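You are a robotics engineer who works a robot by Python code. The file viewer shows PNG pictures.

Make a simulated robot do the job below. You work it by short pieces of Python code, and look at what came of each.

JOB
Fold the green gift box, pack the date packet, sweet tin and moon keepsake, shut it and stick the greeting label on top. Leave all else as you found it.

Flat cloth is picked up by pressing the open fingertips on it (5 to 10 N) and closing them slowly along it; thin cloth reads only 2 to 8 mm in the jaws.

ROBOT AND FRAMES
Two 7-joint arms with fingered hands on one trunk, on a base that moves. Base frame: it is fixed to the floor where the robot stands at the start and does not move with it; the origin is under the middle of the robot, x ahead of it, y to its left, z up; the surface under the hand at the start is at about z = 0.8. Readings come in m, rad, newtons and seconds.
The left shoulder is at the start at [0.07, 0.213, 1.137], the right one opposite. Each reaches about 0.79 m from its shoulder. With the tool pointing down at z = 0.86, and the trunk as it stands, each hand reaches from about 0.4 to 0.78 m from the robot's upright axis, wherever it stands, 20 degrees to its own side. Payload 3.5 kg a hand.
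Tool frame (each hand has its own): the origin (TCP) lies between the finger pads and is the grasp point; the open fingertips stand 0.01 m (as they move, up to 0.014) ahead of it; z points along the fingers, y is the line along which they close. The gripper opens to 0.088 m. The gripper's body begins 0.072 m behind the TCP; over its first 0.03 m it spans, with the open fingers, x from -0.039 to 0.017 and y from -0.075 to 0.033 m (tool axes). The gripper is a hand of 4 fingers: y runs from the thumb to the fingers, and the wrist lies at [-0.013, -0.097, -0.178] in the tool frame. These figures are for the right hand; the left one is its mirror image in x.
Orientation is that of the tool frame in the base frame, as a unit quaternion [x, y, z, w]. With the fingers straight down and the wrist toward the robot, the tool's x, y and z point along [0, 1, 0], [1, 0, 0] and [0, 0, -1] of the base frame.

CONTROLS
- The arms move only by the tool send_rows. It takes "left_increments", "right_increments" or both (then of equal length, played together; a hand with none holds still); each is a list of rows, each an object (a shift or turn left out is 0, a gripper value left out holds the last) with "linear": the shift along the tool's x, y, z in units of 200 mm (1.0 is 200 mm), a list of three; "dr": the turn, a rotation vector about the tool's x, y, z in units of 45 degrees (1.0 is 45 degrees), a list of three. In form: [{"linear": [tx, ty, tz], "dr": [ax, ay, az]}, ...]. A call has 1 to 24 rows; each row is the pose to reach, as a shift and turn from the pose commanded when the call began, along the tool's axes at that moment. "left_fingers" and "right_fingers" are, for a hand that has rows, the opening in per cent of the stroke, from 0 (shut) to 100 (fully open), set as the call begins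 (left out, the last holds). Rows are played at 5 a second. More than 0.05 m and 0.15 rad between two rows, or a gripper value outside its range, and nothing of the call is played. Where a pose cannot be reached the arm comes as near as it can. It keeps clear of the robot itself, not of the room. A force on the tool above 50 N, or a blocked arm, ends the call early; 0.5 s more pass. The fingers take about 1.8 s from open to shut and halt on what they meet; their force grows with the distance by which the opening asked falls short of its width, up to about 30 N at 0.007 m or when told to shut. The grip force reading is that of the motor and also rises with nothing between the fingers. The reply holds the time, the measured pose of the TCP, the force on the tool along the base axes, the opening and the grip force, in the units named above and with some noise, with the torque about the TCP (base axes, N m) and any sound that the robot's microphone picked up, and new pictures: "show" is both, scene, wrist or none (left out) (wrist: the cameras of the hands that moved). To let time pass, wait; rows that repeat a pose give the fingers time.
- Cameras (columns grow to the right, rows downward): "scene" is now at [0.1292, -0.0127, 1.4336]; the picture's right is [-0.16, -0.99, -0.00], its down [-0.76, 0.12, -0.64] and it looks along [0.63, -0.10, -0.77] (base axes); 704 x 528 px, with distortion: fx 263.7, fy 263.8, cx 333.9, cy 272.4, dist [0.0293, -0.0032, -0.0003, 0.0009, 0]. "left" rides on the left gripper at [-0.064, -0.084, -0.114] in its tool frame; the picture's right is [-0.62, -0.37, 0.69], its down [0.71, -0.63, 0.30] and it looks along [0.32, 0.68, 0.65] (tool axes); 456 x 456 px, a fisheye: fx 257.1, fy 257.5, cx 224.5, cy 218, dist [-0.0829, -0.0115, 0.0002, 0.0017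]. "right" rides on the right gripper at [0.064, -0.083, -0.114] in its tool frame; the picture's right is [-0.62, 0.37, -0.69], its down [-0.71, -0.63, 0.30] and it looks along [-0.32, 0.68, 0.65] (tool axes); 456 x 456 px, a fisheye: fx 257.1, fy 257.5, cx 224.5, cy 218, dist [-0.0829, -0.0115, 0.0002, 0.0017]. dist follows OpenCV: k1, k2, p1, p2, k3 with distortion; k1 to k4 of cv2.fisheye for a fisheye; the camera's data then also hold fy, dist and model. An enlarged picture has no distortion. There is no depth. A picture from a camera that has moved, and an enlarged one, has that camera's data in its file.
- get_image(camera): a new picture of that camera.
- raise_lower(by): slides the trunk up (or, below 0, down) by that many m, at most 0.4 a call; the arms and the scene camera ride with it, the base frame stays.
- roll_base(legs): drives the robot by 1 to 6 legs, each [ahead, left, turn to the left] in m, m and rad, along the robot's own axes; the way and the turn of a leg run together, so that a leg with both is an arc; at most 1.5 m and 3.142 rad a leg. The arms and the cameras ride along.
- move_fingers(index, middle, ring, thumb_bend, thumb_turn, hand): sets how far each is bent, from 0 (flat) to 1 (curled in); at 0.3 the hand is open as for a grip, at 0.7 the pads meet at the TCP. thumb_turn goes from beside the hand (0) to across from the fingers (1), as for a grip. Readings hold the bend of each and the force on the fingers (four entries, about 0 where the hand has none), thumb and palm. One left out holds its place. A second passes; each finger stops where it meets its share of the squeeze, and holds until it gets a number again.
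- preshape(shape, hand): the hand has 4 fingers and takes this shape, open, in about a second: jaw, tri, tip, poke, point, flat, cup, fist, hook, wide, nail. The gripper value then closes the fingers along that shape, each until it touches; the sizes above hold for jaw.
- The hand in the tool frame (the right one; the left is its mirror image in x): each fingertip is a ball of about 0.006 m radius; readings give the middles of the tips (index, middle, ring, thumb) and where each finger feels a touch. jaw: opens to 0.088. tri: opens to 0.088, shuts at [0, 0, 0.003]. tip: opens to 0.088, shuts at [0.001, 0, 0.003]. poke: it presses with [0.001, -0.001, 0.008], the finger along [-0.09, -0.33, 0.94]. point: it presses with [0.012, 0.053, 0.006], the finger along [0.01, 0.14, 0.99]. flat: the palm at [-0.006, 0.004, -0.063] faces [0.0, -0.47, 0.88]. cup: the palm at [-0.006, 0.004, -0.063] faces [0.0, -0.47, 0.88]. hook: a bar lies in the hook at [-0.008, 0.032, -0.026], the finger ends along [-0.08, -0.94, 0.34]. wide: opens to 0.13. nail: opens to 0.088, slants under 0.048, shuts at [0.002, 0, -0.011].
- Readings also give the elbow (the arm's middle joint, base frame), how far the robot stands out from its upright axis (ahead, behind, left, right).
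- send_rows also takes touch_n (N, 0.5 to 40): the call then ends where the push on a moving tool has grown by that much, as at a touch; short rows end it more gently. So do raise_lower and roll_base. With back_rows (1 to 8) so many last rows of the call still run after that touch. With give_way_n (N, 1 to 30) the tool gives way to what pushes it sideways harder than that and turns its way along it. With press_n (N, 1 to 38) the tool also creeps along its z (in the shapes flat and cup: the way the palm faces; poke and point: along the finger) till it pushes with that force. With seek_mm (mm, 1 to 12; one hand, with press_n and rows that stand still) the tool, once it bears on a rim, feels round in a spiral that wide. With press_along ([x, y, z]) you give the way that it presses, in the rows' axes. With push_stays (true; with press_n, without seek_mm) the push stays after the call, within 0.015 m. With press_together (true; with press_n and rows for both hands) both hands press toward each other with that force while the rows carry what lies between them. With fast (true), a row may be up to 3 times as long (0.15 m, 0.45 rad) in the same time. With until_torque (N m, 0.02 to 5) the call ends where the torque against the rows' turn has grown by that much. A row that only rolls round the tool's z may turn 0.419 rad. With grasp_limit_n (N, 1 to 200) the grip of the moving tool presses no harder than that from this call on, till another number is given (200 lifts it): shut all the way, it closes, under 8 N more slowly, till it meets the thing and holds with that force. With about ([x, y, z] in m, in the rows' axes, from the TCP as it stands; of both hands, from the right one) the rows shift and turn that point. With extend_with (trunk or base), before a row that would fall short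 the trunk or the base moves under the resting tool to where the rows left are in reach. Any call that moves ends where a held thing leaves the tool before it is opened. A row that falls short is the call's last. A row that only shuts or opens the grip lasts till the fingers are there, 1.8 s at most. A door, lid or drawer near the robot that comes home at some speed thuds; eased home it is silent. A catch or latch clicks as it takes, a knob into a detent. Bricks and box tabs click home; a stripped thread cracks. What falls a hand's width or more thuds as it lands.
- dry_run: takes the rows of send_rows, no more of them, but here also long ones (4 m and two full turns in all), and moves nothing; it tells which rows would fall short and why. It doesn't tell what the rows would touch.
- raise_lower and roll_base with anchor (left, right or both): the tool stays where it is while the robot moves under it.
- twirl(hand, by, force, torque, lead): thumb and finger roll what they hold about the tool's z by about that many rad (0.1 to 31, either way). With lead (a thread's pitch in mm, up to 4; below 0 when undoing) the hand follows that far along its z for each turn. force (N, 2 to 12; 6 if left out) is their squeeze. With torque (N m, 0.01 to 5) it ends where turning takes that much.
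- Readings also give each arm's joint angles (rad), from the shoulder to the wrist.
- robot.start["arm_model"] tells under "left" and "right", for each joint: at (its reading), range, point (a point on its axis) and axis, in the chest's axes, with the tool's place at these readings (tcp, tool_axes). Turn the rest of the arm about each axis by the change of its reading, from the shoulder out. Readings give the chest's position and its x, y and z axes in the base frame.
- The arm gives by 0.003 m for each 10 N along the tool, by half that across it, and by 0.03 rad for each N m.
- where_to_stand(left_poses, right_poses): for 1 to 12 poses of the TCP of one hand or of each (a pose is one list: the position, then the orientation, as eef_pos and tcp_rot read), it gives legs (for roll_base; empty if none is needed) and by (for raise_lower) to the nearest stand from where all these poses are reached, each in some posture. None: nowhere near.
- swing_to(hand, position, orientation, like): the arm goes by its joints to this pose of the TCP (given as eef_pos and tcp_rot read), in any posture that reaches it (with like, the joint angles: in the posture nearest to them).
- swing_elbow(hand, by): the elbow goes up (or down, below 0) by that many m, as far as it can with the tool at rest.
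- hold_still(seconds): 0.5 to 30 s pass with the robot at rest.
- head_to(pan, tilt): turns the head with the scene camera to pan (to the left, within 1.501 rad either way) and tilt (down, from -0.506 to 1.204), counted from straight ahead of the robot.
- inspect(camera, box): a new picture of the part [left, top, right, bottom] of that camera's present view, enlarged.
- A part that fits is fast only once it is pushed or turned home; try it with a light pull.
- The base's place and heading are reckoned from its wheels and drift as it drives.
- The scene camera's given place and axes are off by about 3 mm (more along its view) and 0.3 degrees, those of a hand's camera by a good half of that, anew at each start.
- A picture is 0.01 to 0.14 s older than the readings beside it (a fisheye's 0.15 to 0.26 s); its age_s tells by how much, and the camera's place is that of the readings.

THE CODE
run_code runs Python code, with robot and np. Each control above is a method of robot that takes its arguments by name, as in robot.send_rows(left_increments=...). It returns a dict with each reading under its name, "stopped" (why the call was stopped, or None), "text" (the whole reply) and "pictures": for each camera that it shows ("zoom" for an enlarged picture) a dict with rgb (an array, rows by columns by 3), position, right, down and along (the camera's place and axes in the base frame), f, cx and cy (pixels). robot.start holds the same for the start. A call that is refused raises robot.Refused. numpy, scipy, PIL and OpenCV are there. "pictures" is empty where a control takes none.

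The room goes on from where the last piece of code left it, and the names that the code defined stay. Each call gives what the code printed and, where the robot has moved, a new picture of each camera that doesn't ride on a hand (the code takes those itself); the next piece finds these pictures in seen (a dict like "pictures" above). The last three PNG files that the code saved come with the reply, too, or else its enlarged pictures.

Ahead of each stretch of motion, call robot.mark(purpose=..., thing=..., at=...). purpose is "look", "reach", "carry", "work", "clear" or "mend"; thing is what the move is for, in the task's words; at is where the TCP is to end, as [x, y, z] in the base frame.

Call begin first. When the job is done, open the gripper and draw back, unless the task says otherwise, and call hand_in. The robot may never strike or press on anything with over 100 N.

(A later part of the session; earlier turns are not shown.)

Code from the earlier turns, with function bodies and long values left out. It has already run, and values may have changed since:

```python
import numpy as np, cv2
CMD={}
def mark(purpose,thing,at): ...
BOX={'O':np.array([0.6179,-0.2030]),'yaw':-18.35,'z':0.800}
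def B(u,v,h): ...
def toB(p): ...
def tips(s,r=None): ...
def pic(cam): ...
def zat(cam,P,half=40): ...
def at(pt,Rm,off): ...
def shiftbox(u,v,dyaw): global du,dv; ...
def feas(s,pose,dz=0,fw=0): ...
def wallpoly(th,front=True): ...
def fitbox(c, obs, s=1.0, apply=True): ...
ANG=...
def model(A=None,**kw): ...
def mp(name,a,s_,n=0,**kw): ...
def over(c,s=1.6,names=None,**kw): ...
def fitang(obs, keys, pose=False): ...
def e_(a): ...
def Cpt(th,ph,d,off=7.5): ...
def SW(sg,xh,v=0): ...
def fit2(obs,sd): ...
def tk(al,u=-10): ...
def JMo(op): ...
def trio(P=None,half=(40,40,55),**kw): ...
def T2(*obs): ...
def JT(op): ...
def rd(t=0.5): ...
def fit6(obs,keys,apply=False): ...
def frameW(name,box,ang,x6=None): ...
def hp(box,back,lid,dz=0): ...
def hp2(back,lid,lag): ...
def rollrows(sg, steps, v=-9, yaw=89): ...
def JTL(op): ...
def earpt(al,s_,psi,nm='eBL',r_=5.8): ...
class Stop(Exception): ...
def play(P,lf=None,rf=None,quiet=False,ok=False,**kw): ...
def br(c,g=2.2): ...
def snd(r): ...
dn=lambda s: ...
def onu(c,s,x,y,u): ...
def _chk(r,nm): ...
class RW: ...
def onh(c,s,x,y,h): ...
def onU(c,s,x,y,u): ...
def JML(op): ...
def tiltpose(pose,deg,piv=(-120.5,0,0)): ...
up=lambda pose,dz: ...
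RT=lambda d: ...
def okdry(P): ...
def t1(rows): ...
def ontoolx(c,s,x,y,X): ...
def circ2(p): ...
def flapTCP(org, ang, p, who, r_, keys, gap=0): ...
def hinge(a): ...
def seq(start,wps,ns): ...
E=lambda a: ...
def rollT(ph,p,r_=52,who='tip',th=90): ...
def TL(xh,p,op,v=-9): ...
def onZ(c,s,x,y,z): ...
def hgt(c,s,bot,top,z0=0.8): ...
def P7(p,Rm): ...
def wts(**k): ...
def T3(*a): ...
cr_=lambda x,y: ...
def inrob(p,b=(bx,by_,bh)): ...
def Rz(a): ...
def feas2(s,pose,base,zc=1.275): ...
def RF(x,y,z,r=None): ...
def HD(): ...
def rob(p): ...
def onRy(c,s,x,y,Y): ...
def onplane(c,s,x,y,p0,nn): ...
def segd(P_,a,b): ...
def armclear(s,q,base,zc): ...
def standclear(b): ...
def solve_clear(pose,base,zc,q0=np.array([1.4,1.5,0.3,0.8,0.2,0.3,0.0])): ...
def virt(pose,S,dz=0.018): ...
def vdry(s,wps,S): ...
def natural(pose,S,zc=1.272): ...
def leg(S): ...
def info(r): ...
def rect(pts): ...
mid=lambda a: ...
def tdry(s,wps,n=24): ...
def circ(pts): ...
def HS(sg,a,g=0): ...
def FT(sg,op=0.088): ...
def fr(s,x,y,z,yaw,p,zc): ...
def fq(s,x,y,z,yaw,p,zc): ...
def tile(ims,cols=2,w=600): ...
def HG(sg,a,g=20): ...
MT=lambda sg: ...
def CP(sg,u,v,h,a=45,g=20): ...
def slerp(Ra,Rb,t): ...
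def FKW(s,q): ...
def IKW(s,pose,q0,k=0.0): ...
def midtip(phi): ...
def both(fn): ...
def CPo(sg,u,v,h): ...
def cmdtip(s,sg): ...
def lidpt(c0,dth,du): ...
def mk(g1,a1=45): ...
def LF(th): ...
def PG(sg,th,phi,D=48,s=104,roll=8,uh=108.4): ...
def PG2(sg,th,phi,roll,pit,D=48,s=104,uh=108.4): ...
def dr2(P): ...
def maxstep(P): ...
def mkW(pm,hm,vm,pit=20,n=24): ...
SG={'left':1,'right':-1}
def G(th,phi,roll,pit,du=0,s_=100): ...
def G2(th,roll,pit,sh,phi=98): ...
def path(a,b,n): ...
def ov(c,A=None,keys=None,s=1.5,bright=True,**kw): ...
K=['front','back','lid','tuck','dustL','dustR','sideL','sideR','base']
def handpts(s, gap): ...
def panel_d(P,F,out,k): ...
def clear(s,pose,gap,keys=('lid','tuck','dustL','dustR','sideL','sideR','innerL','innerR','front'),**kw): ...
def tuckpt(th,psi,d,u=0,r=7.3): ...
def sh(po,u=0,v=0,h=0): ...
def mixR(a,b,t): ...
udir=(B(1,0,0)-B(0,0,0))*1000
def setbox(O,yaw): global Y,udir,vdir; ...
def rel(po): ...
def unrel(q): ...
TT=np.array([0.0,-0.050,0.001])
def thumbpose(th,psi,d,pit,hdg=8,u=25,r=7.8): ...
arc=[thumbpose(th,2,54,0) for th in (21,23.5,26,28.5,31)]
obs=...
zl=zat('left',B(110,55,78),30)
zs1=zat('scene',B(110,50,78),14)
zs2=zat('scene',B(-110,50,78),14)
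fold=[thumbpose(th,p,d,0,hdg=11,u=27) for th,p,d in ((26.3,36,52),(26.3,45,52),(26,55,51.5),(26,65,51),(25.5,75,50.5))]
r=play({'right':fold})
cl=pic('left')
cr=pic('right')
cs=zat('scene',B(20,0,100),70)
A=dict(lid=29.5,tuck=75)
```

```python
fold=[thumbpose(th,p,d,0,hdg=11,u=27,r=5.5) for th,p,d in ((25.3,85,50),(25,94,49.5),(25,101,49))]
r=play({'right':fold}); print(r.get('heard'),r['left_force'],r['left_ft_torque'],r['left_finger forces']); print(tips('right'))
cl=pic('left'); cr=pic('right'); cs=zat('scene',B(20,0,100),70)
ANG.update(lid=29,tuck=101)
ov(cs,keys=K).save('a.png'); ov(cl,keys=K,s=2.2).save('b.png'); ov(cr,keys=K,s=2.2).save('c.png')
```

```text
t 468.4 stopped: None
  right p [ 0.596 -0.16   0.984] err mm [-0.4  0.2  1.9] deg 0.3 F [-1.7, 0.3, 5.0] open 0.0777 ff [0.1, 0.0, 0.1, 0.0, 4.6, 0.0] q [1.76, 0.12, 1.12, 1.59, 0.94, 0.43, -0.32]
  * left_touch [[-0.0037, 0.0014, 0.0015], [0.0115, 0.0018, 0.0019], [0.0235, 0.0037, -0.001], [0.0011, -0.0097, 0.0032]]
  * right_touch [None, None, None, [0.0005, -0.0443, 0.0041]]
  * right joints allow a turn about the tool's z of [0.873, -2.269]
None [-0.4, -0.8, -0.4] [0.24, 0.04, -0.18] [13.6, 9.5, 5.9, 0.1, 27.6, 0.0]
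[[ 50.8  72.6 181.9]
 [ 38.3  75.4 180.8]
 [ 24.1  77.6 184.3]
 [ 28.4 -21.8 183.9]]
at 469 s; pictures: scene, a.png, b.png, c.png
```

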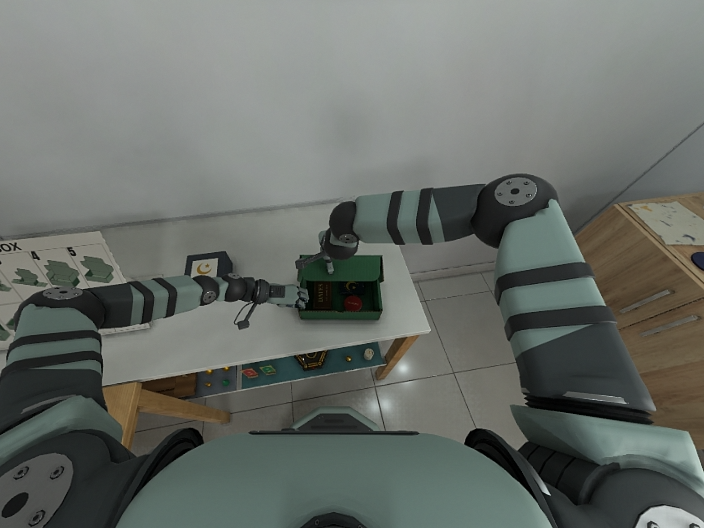

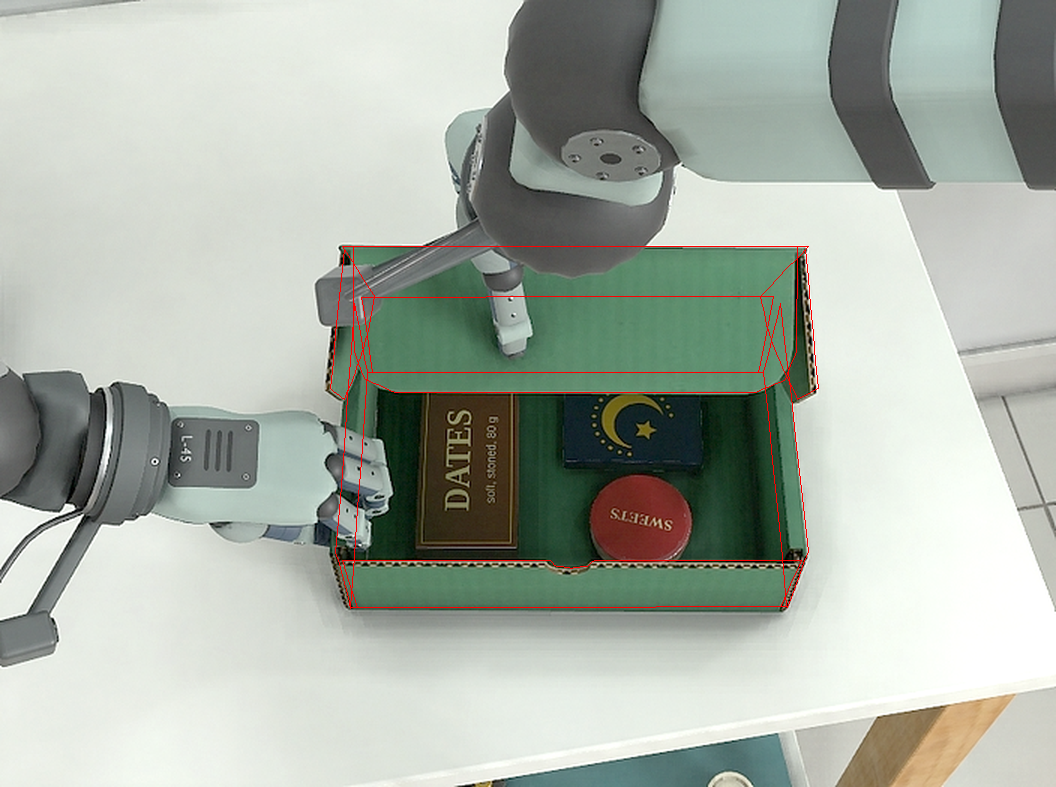

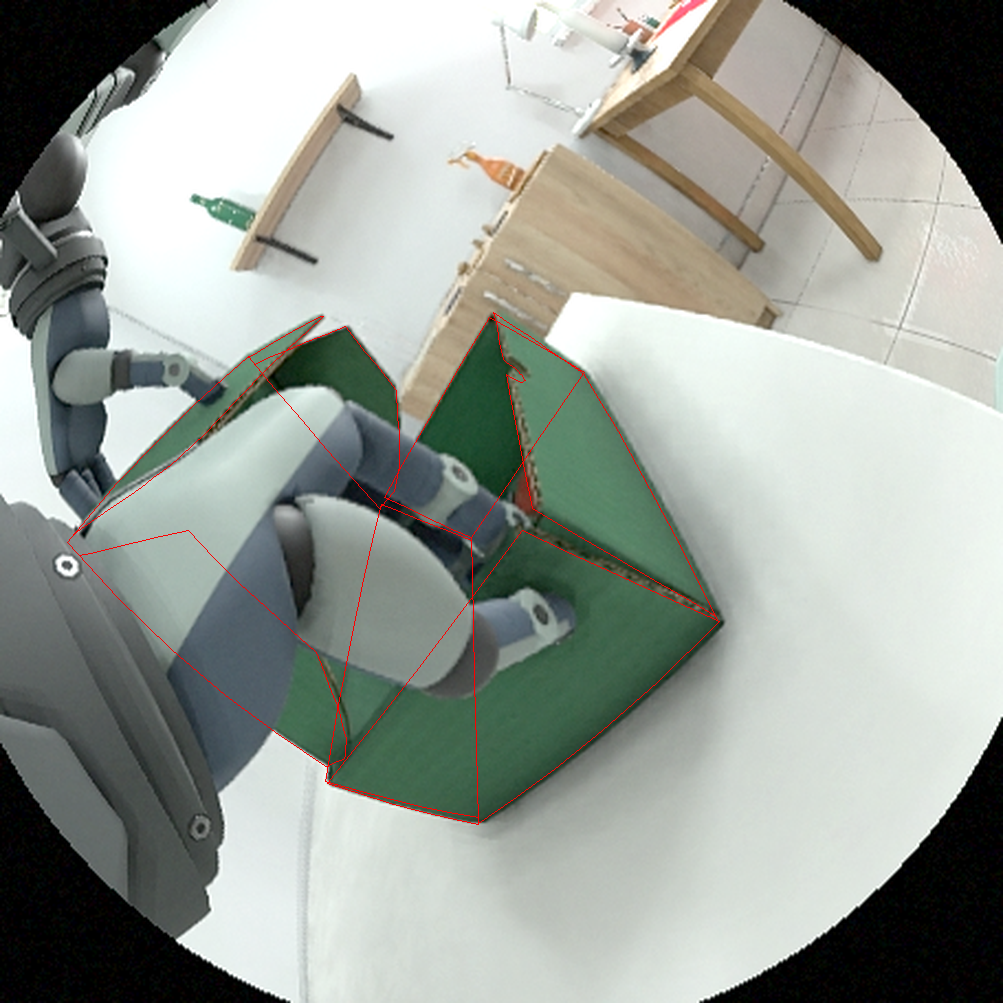

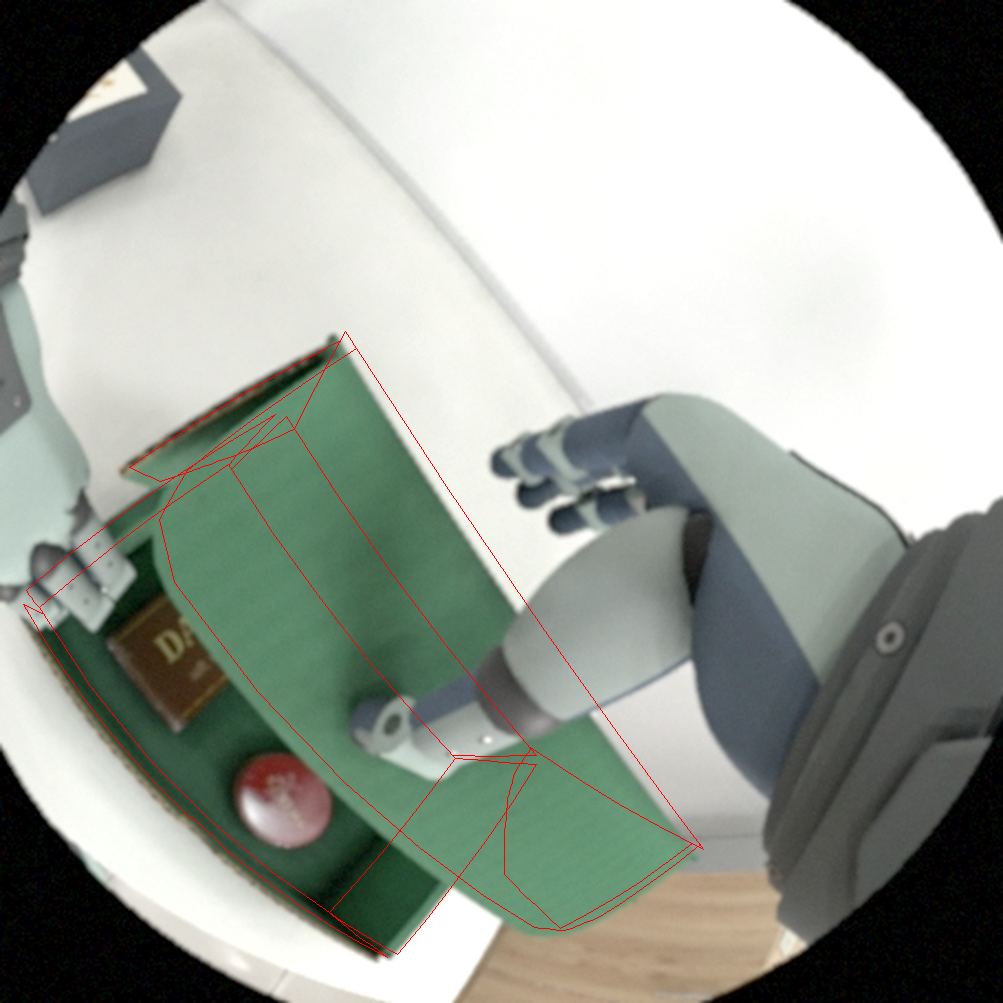

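```python
GAP=0.070
def SL(s,th,gam=42,uT=112.0,D=45,sT=98,dS=12,off=0,gap=GAP):
    sg=SG[s]; o,sd,dd=LF(th); eu=sg*udir
    T=o+(eu*uT+sd*sT+dd*D)/1000
    dn=D+7.3; du_=np.sqrt((gap*1000)**2-dn**2-dS**2)
    best_=None
    ti=np.array([-sg*0.005,gap/2,0.003]); tt=np.array([0,-gap/2,0.002])
    def Rm_(k):
        y=-eu*np.sin(k)-dd*np.cos(k)+sd*dS/(gap*1000); y/=np.linalg.norm(y)
        b=eu*np.cos(k)-dd*np.sin(k); z=-np.cos(np.radians(gam))*sd-np.sin(np.radians(gam))*b; z-=y*(y@z); z/=np.linalg.norm(z)
        return np.array([np.cross(y,z),y,z]).T
    from scipy.optimize import brentq
    k=brentq(lambda k:((T+Rm_(k)@(ti-tt)-o)@dd)*1000+7.3,0.1,1.3); Rm=Rm_(k)
    return (T-Rm@tt-Rm[:,2]*off/1000,Rm)
for gam in (35,45,55):
  for s in SG:
    for th in (21,55):
        po=SL(s,th,gam); print(gam,s,th,toB(po[0]).round(),feas(s,po),clear(s,po,GAP,lid=th+4,tuck=52,dustL=94,dustR=94))
```

```text
35 left 21 [ 93.  27. 167.] (0.92, [1.59, 0.69, 0.75, 1.59, -0.39, -0.13, -1.26], [407.0, -201.0, 458.0]) {'lid': (0, 0), 'tuck': (12, 3), 'dustL': (0, 30)}
35 left 55 [ 93. -16. 121.] (0.76, [0.83, 0.85, 1.39, 1.64, -0.54, -0.21, -2.25], [437.0, -285.0, 325.0]) {'lid': (0, 0), 'tuck': (12, 3), 'dustL': (0, 30), 'sideL': (14, 30), 'innerL': (13, 30)}
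35 right 21 [-93.  27. 167.] (0.95, [1.6, 0.77, 0.73, 1.56, -0.41, -0.24, -1.28], [-384.0, -218.0, 460.0]) {'lid': (0, 0), 'tuck': (12, 3), 'dustR': (0, 30)}
35 right 55 [-93. -16. 121.] (0.79, [0.81, 0.93, 1.43, 1.61, -0.53, -0.32, -2.21], [-411.0, -302.0, 336.0]) {'lid': (0, 0), 'tuck': (12, 3), 'dustR': (0, 30), 'sideR': (14, 30), 'innerR': (13, 30)}
45 left 21 [ 93.  27. 167.] (1.07, [1.41, 0.74, 1.02, 1.45, -0.26, -0.4, -1.26], [414.0, -212.0, 421.0]) {'lid': (0, 0), 'tuck': (15, 2), 'dustL': (1, 30)}
45 left 55 [ 93. -16. 121.] (0.9, [0.86, 0.84, 1.45, 1.55, -0.4, -0.39, -2.11], [436.0, -278.0, 330.0]) {'lid': (0, 0), 'tuck': (15, 2), 'dustL': (1, 30), 'sideL': (14, 30), 'innerL': (13, 30)}
45 right 21 [-93.  27. 167.] (1.11, [1.41, 0.8, 1.01, 1.41, -0.28, -0.51, -1.26], [-387.0, -227.0, 424.0]) {'lid': (0, 0), 'tuck': (15, 2), 'dustR': (1, 30)}
45 right 55 [-93. -16. 121.] (0.92, [0.85, 0.91, 1.47, 1.51, -0.41, -0.5, -2.08], [-408.0, -293.0, 339.0]) {'lid': (0, 0), 'tuck': (15, 2), 'dustR': (1, 30), 'sideR': (14, 30), 'innerR': (13, 30)}
55 left 21 [ 93.  27. 166.] (1.11, [1.26, 0.71, 1.23, 1.27, -0.18, -0.66, -1.23], [405.0, -214.0, 390.0]) {'lid': (0, 0), 'tuck': (18, 2), 'dustL': (1, 30)}
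55 left 55 [ 93. -15. 121.] (1.01, [0.89, 0.8, 1.49, 1.42, -0.29, -0.6, -1.99], [427.0, -268.0, 330.0]) {'lid': (0, 0), 'tuck': (18, 2), 'dustL': (1, 30), 'sideL': (14, 30), 'innerL': (13, 30)}
55 right 21 [-93.  27. 166.] (1.16, [1.25, 0.76, 1.23, 1.22, -0.18, -0.77, -1.23], [-376.0, -226.0, 393.0]) {'lid': (0, 0), 'tuck': (18, 2), 'dustR': (1, 30)}
55 right 55 [-93. -15. 121.] (1.03, [0.87, 0.86, 1.51, 1.37, -0.29, -0.71, -1.97], [-397.0, -281.0, 337.0]) {'lid': (0, 0), 'tuck': (18, 2), 'dustR': (1, 30), 'sideR': (14, 30), 'innerR': (13, 30)}
at 469 s; pictures: none, as the robot has not moved
```

```python
ANG.update(tuck=53,lid=28)
Lpre=SL('left',20,45,uT=109,off=32); Rpre=SL('right',20,45,uT=109,off=32)
L0=CMD['left']
Lw=[sh(L0,0,0,2),(B(122,-62,100),mixR(L0[1],Lpre[1],0.08)),(B(172,-45,135),mixR(L0[1],Lpre[1],0.3)),(B(165,15,185),mixR(L0[1],Lpre[1],0.7)),Lpre]
PLt=seq(L0,Lw,[2,3,3,4,4])
Ra=thumbpose(24.5,75,51,0,hdg=11,u=20); Rb=thumbpose(24,50,52,0,hdg=13,u=5,r=16)
Rc=at(tuckpt(24,50,48,-70,r=20),mixR(Rb[1],Rpre[1],0.4),np.array([0,-0.04,0.002]))
Rd=at(B(-128,-14,222),mixR(Rb[1],Rpre[1],0.8),np.array([0,-0.035,0.002]))
PRt=seq(CMD['right'],[Ra,Rb,Rc,Rd,Rpre],[2,3,4,4,3])
PT={'left':PLt,'right':PRt}; print(dr2(PT),maxstep(PT))
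for s in PT:
    for i,po in enumerate(PT[s]):
        g=min(0.018+(i+1)*0.009,GAP) if s=='left' else max(0.1-(i+1)*0.009,GAP)
        c={k:v for k,v in clear(s,po,g).items() if v[0]<12}
        print(s,i,toB(po[0]).round(),c)
```

```text
every row is in reach [np.float64(0.085), np.float64(0.093)]
left 0 [115. -59.  63.] {'dustL': (11, 28), 'sideL': (1, 30), 'innerL': (1, 20), 'front': (6, 1)}
left 1 [115. -59.  64.] {'dustL': (10, 28), 'sideL': (5, 30), 'innerL': (5, 20), 'front': (7, 1)}
left 2 [117. -60.  76.] {'dustL': (7, 28), 'sideL': (11, 30), 'innerL': (10, 0), 'front': (10, 0)}
left 3 [120. -61.  88.] {'dustL': (5, 27)}
left 4 [122. -62. 100.] {'dustL': (7, 26)}
left 5 [139. -56. 112.] {'dustL': (-4, 23)}
left 6 [155. -51. 123.] {'dustL': (5, 20)}
left 7 [172. -45. 135.] {}
left 8 [170. -30. 147.] {}
left 9 [168. -15. 160.] {}
left 10 [167.   0. 173.] {}
left 11 [165.  15. 185.] {}
left 12 [151.  19. 187.] {'lid': (11, 0), 'dustL': (11, 0)}
left 13 [138.  23. 188.] {'lid': (9, 0), 'dustL': (9, 0)}
left 14 [124.  27. 190.] {}
left 15 [110.  31. 192.] {'dustL': (11, 30)}
right 0 [ 33.  21. 194.] {'tuck': (-9, 33)}
right 1 [ 30.  17. 207.] {'tuck': (-5, 32)}
right 2 [ 25.  20. 217.] {'tuck': (-7, 30)}
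right 3 [ 21.  22. 227.] {'tuck': (4, 30)}
right 4 [ 16.  24. 237.] {}
right 5 [ -1.  22. 240.] {}
right 6 [-19.  20. 242.] {}
right 7 [-36.  18. 245.] {}
right 8 [-53.  16. 247.] {}
right 9 [-67.  15. 244.] {}
right 10 [-81.  14. 241.] {'tuck': (9, 30)}
right 11 [-96.  14. 238.] {'tuck': (9, 30)}
right 12 [-110.   13.  235.] {}
right 13 [-110.   19.  221.] {}
right 14 [-110.   25.  206.] {}
right 15 [-110.   31.  192.] {'dustR': (11, 30)}
at 471 s; pictures: scene
```

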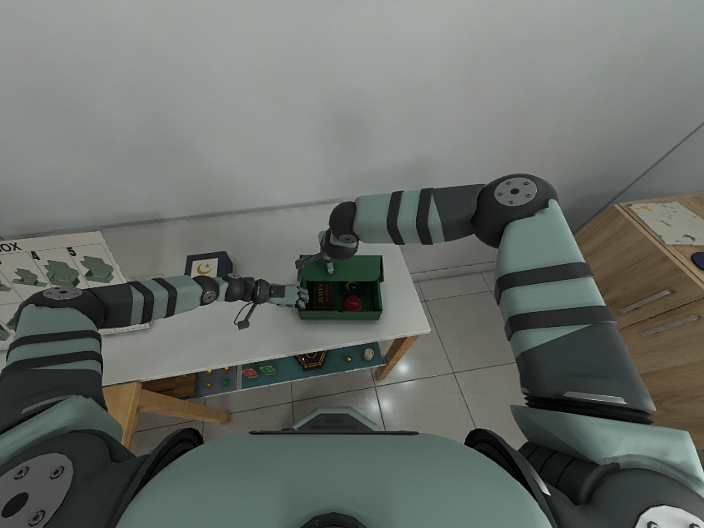

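```python
Lw=[sh(L0,0,0,2),(B(124,-72,100),mixR(L0[1],Lpre[1],0.05)),(B(176,-64,130),mixR(L0[1],Lpre[1],0.25)),(B(168,19,187),mixR(L0[1],Lpre[1],0.7)),Lpre]
PLt=seq(L0,Lw,[2,3,3,4,4])
Rb=sh(Rb,0,0,3); Rc=sh(Rc,0,0,6); Rd=sh(Rd,-4,0,5)
PRt=seq(CMD['right'],[Ra,Rb,Rc,Rd,Rpre],[2,3,4,4,3])
PT={'left':PLt,'right':PRt}; t=dr2(PT); print(t,maxstep(PT))
mn=min(min([v[0] for v in clear('left',po,min(0.018+(i+1)*0.009,GAP)).values()]+[20]) for i,po in enumerate(PLt) if i>1); print(mn)
if 'every row' in t and mn>=5:
    mark('reach','dust flaps and lid of the gift box',(Lpre[0]+Rpre[0])/2)
    r=play(PT,lf=45,rf=66,grasp_limit_n=200); print(r.get('heard')); print(tips('left'),tips('right')); print(r['left_fingertips'],r['right_fingertips'])
    cl=pic('left'); cr=pic('right'); cs=zat('scene',B(0,0,100),70)
    ov(cs,keys=K).save('a.png'); ov(cl,keys=K,s=2.2).save('b.png'); ov(cr,keys=K,s=2.2).save('c.png')
```

```text
every row is in reach [np.float64(0.096), np.float64(0.093)]
7
t 477.7 stopped: None
  left p [ 0.623 -0.093  0.993] err mm [-0.4 -1.5  1.2] deg 0.3 F [0.4, 0.9, 0.4] open 0.0577 ff [0.1, 0.1, 0.0, 0.1, 0.1, 0.0] q [1.24, 0.86, 1.45, 1.49, 0.12, -0.45, -1.44]
  right p [ 0.558 -0.302  0.993] err mm [ 0.7 -0.1  0.8] deg 0.2 F [-1.0, -0.3, -0.2] open 0.0573 ff [0.1, 0.0, 0.0, 0.0, 0.1, 0.1] q [1.41, 0.87, 1.13, 1.44, -0.12, -0.56, -1.31]
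  * left joints allow a turn about the tool's z of [1.396, -2.618]
  * right joints allow a turn about the tool's z of [2.618, -1.222]
None
[[ 83.7  51.3 208.6]
 [ 89.7  61.4 201.1]
 [ 98.6  71.5 197.6]
 [128.3   6.6 176.4]] [[ -85.6   51.6  207.8]
 [ -92.3   61.6  201.9]
 [-100.3   72.3  197.3]
 [-130.5    6.7  175.6]]
[[-0.0047, 0.0353, 0.0026], [0.0092, 0.0354, 0.0037], [0.0226, 0.0355, -0.0002], [0.0001, -0.0354, 0.0021]] [[0.0045, 0.0347, 0.0026], [-0.0089, 0.035, 0.002], [-0.0228, 0.0356, -0.0004], [-0.0003, -0.0364, 0.0019]]
at 478 s; pictures: scene, a.png, b.png, c.png
```

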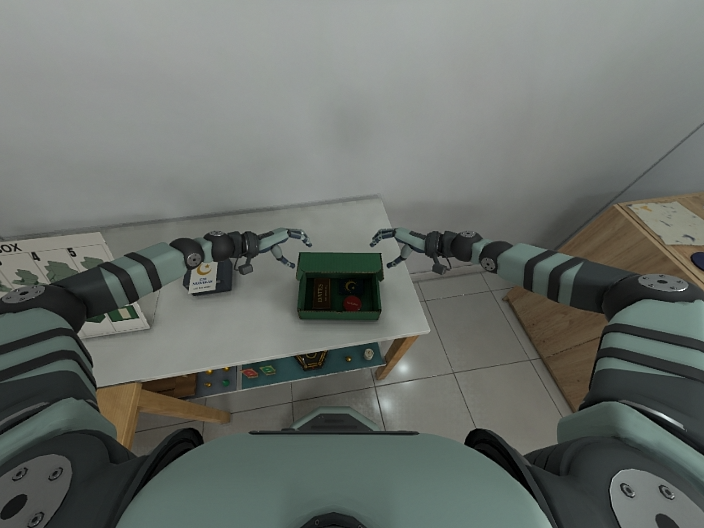

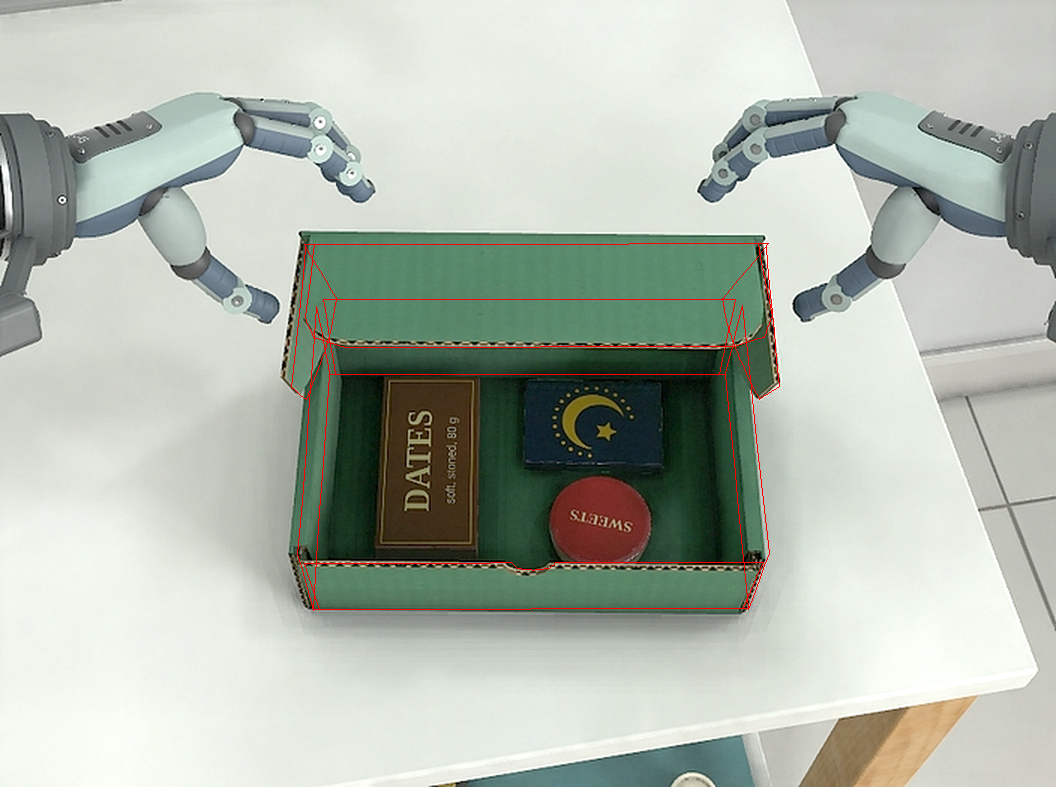

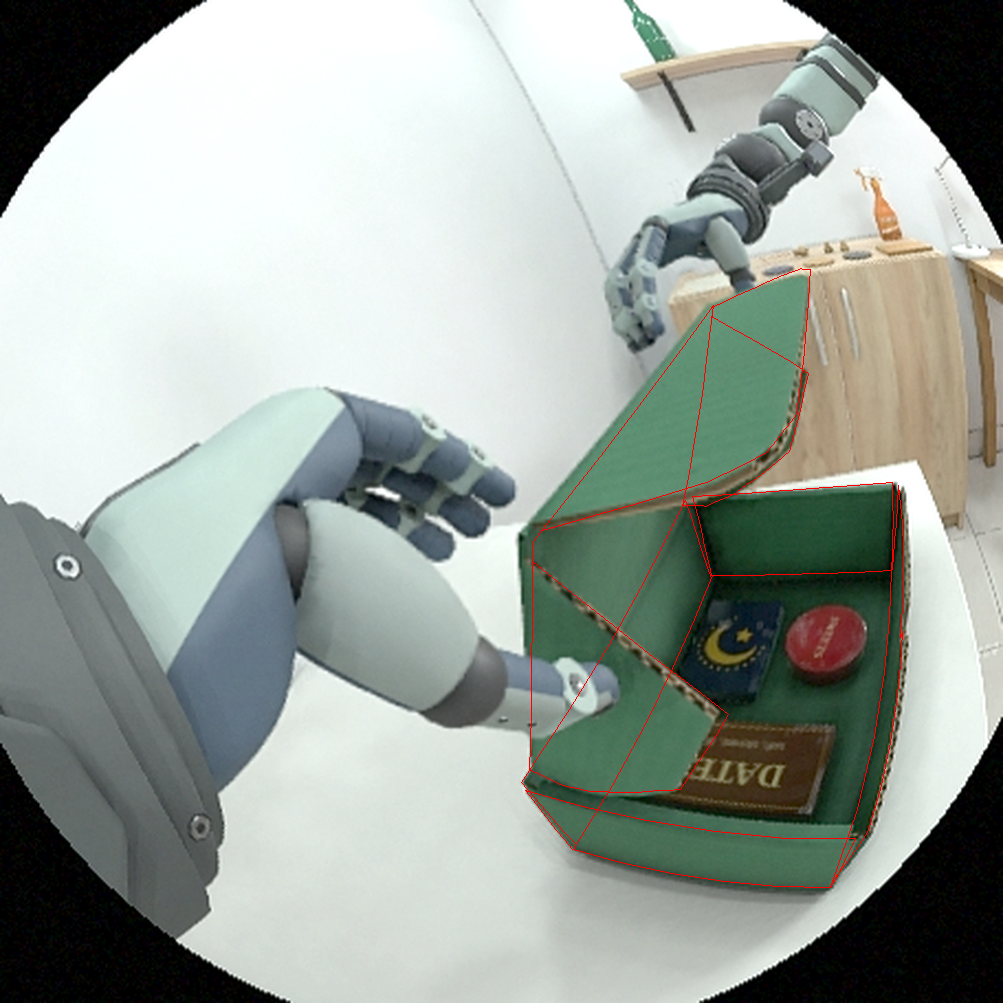

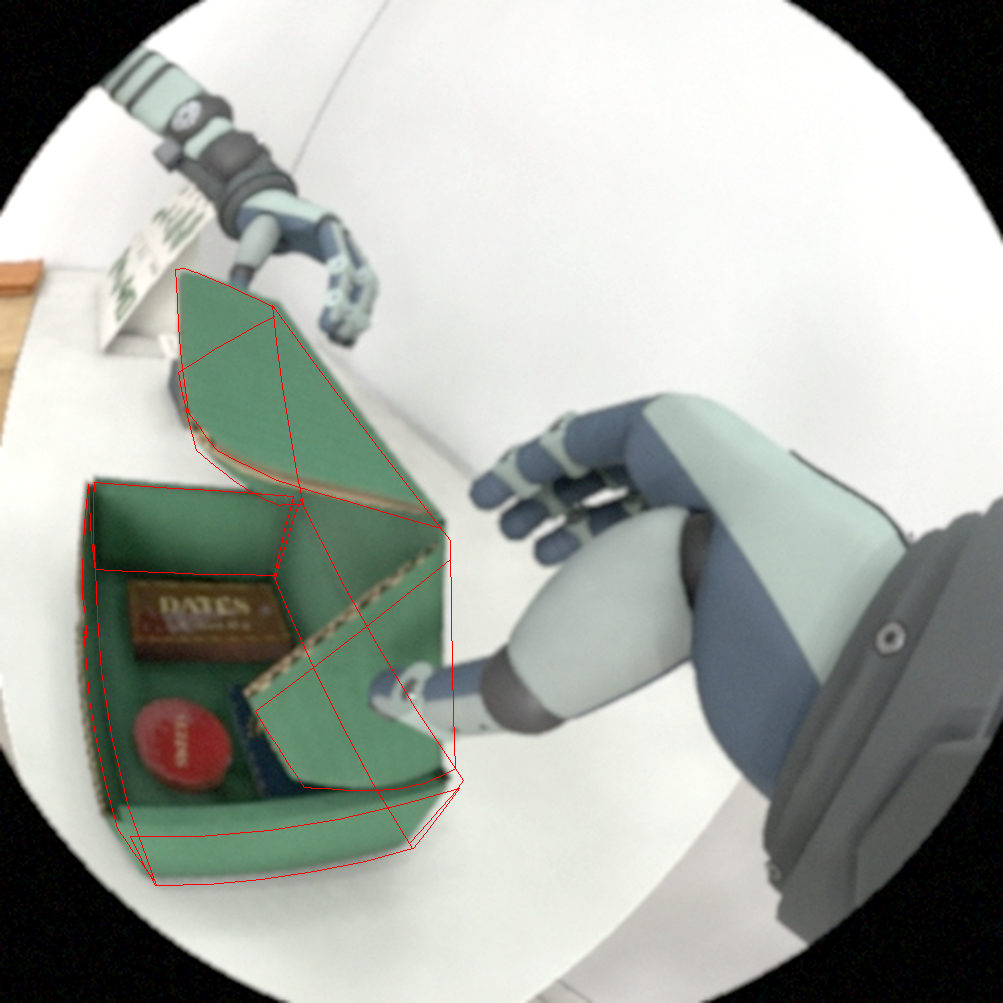

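```python
obs=[(cs,1.5,297,564,'front',115.5,73),(cs,1.5,760,566,'front',-115.5,73),(cs,1.5,301,234,'lid',108,145),(cs,1.5,763,237,'lid',-108,145),(cs,1.5,283,376,'dustL',117,64),(cs,1.5,777,381,'dustR',117,64),
(cs,1.5,341,343,'tuck',84,68),(cs,1.5,722,346,'tuck',-84,68),
(cl,2.2,833,888,'base',119,-75),(cl,2.2,574,849,'base',119,75),(cl,2.2,716,716,'dustL',117,64),(cl,2.2,521,537,'lid',108,145),(cr,2.2,247,692,'dustR',117,64),(cr,2.2,157,877,'base',-119,-75),(cr,2.2,407,843,'base',-119,75),(cr,2.2,443,526,'lid',-108,145)]
fitang(obs,['lid','tuck','dustL','dustR'],True); setbox(BOX['O'],BOX['yaw'])
ths=[21,24.5,28,31.5,35,38]
P={s:seq(CMD[s],[SL(s,19.5,45,uT=109)],[4])+[SL(s,th,45,uT=109) for th in ths] for s in SG}
t=dr2({s:P[s]+[SL(s,th,45,uT=109) for th in (43,48,53,57)] for s in SG}); print(t,maxstep(P))
if 'every row' in t:
    mark('work','lid and dust flaps of the gift box',(SL('left',56,45)[0]+SL('right',56,45)[0])/2)
    r=play(P); print(r.get('heard')); print(tips('left'),tips('right'))
    cl=pic('left'); cr=pic('right'); cs=zat('scene',B(0,0,100),70)
    A=dict(lid=41,dustL=94,dustR=94)
    ov(cs,keys=K,**A).save('a.png'); ov(cl,keys=K,s=2.2,**A).save('b.png'); ov(cr,keys=K,s=2.2,**A).save('c.png')
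```

```text
{'lid': 26.1, 'tuck': 57.9, 'dustL': 81.3, 'dustR': 83.0} pose [ 2.33 -1.53 -0.33] res mm [0.8, 0.4, -1.0, 0.4, -0.8, 1.0, 0.6, 0.4, 0.1, 1.9, -1.4, 0.6, -0.5, 0.6, 2.3, -0.1, -1.7, 1.8, -0.8, 2.0, -0.0, 0.5, -1.5, 1.1, 2.1, 1.0, -3.2, 1.9, 0.3, 2.2, 3.2, 0.8]
{'O': array([ 0.56 , -0.185]), 'yaw': np.float64(-17.683189630004417), 'z': 0.8}
every row is in reach [np.float64(0.061), np.float64(0.061)]
t 480.0 stopped: None
  left p [ 0.59  -0.101  0.949] err mm [ 0.3 -1.2  2.2] deg 0.3 F [0.2, 1.5, 0.8] open 0.0569 ff [0.1, 0.1, 0.0, 0.0, 1.6, 0.1] q [1.08, 0.87, 1.38, 1.59, -0.19, -0.34, -1.76]
  right p [ 0.535 -0.271  0.948] err mm [-0.1  0.2  0.9] deg 0.5 F [-0.3, -2.0, 0.5] open 0.057 ff [0.0, 0.0, 0.0, 0.0, 2.0, 0.0] q [1.24, 0.89, 1.1, 1.56, -0.39, -0.38, -1.65]
  * left_touch [None, None, None, [-0.0023, -0.0307, 0.0057]]
  * right_touch [None, None, None, [0.0003, -0.0302, 0.0048]]
  * left joints allow a turn about the tool's z of [2.793, -5.061]
  * right joints allow a turn about the tool's z of [5.236, -2.793]
None
[[ 63.6  17.4 170.1]
 [ 69.6  29.3 166.1]
 [ 78.6  40.  165.9]
 [108.2 -14.9 125.9]] [[ -65.    16.7  168.2]
 [ -71.7   28.   165.7]
 [ -79.7   39.5  164.6]
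 [-109.6  -15.   124.4]]
at 480 s; pictures: scene, a.png, b.png, c.png
```

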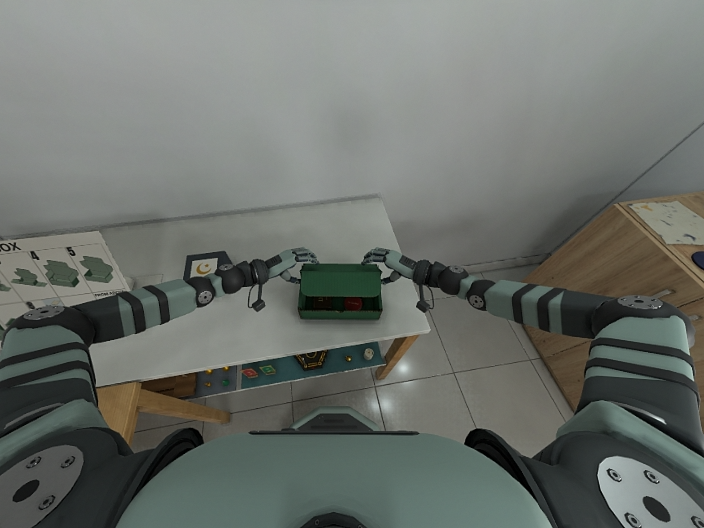

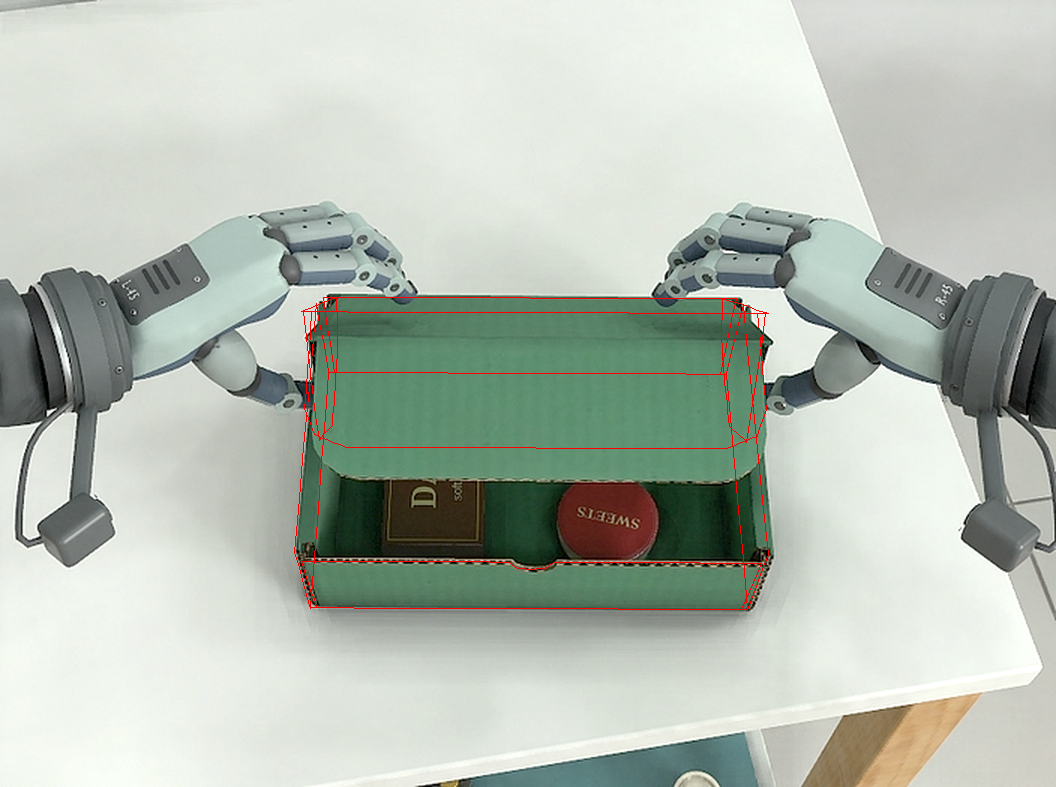

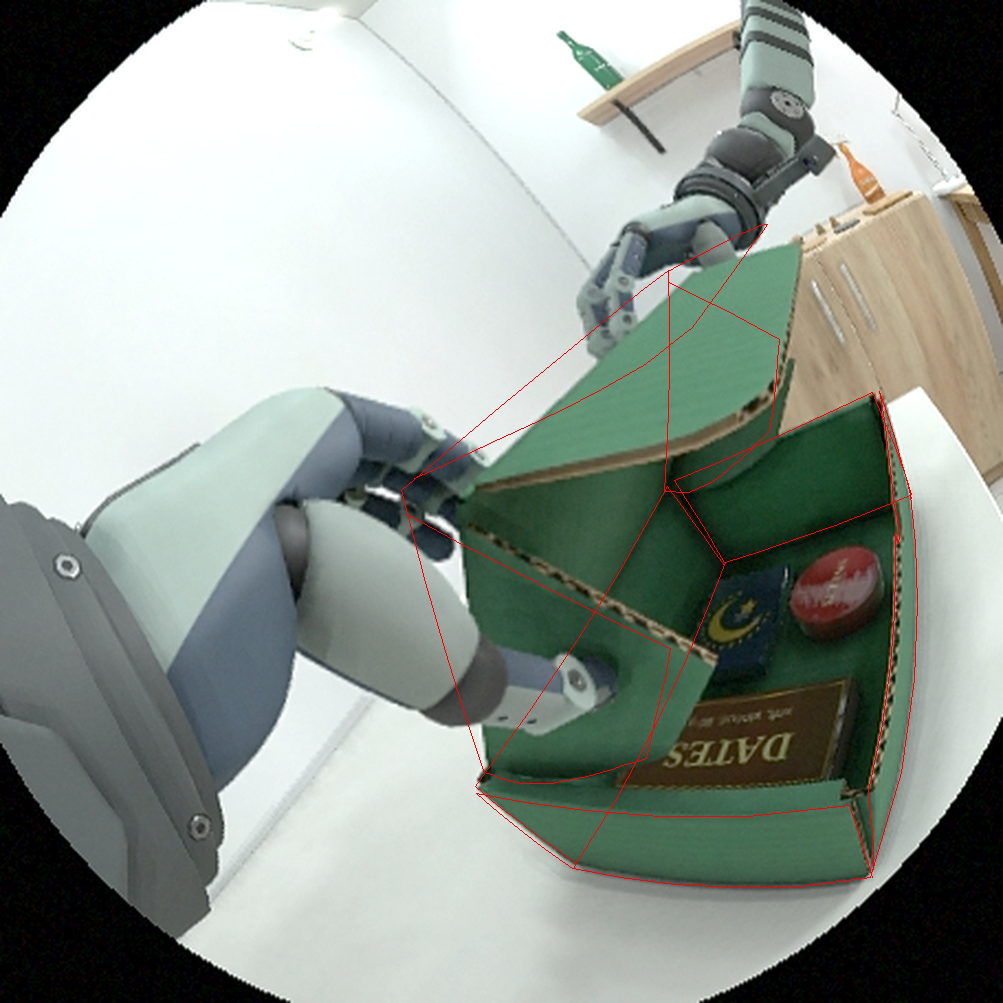

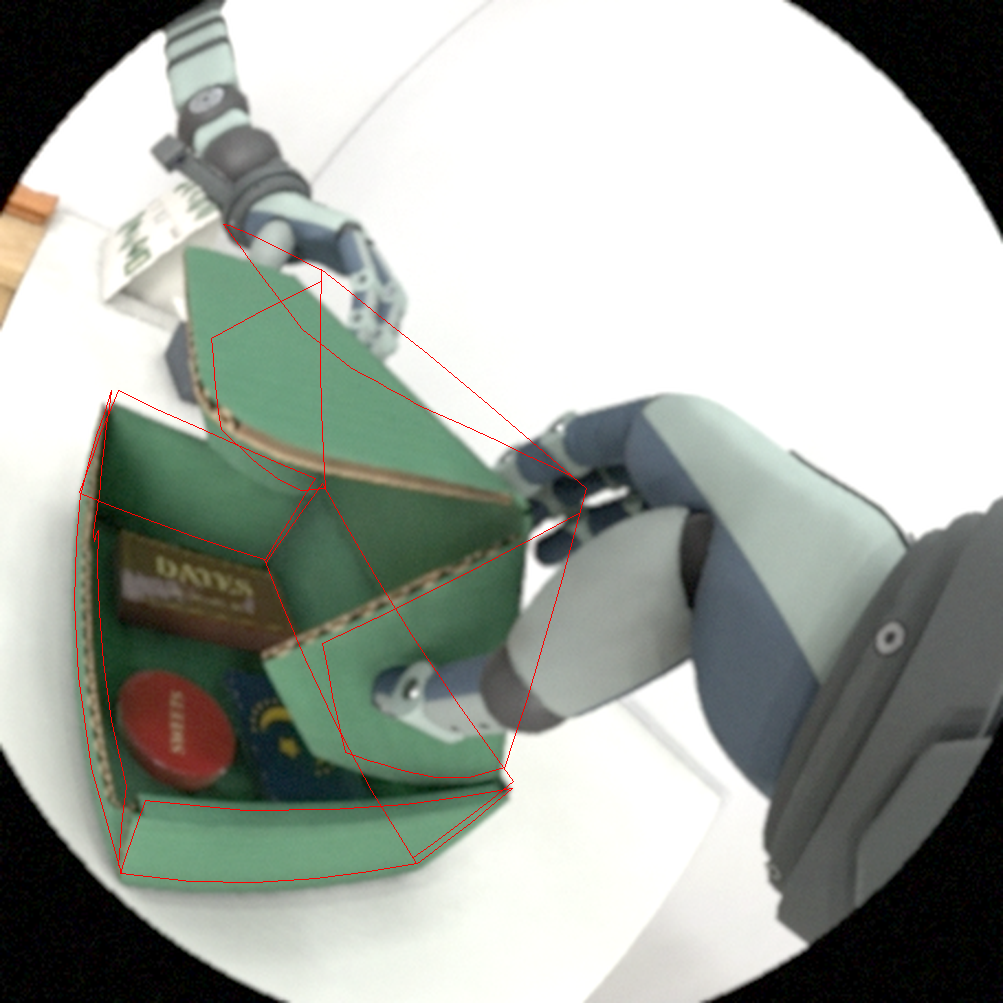

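```python
P={s:[SL(s,th,45,uT=109) for th in (41.5,45,48.5,52,54.5)] for s in SG}
r=play(P); print(r.get('heard')); print(tips('left'),tips('right'))
cl=pic('left'); cr=pic('right'); cs=zat('scene',B(0,0,100),70)
A=dict(lid=60,dustL=94,dustR=94)
ov(cs,keys=K,**A).save('a.png'); ov(cl,keys=K,s=2.2,**A).save('b.png'); ov(cr,keys=K,s=2.2,**A).save('c.png')
```

```text
t 481.5 stopped: None
  left p [ 0.572 -0.097  0.923] err mm [-1.4 -2.   1.2] deg 0.6 F [0.3, 0.9, 0.1] open 0.0586 ff [1.1, 0.0, 0.0, 0.1, 1.7, 0.0] q [0.94, 0.85, 1.33, 1.56, -0.46, -0.38, -2.05]
  right p [ 0.519 -0.266  0.923] err mm [ 0.1 -0.7  1. ] deg 0.3 F [0.2, -1.2, 0.1] open 0.0553 ff [2.8, 0.1, 0.1, 0.1, 1.7, 0.1] q [1.08, 0.86, 1.07, 1.52, -0.67, -0.4, -1.92]
  * left_touch [[-0.0068, 0.0301, 0.0047], None, None, [-0.0022, -0.0314, 0.006]]
  * right_touch [[0.0072, 0.031, 0.0044], None, None, [0.0013, -0.0291, 0.006]]
  * left joints allow a turn about the tool's z of [2.443, -1.92]
  * right joints allow a turn about the tool's z of [1.745, -2.443]
None
[[ 63.3  -8.  146.3]
 [ 69.3   4.  146.6]
 [ 78.3  14.6 148.1]
 [107.  -26.6  94.1]] [[ -66.    -7.7  146.7]
 [ -75.1    4.3  144.3]
 [ -85.3   14.3  143.1]
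 [-107.7  -24.4   96.3]]
at 482 s; pictures: scene, a.png, b.png, c.png
```

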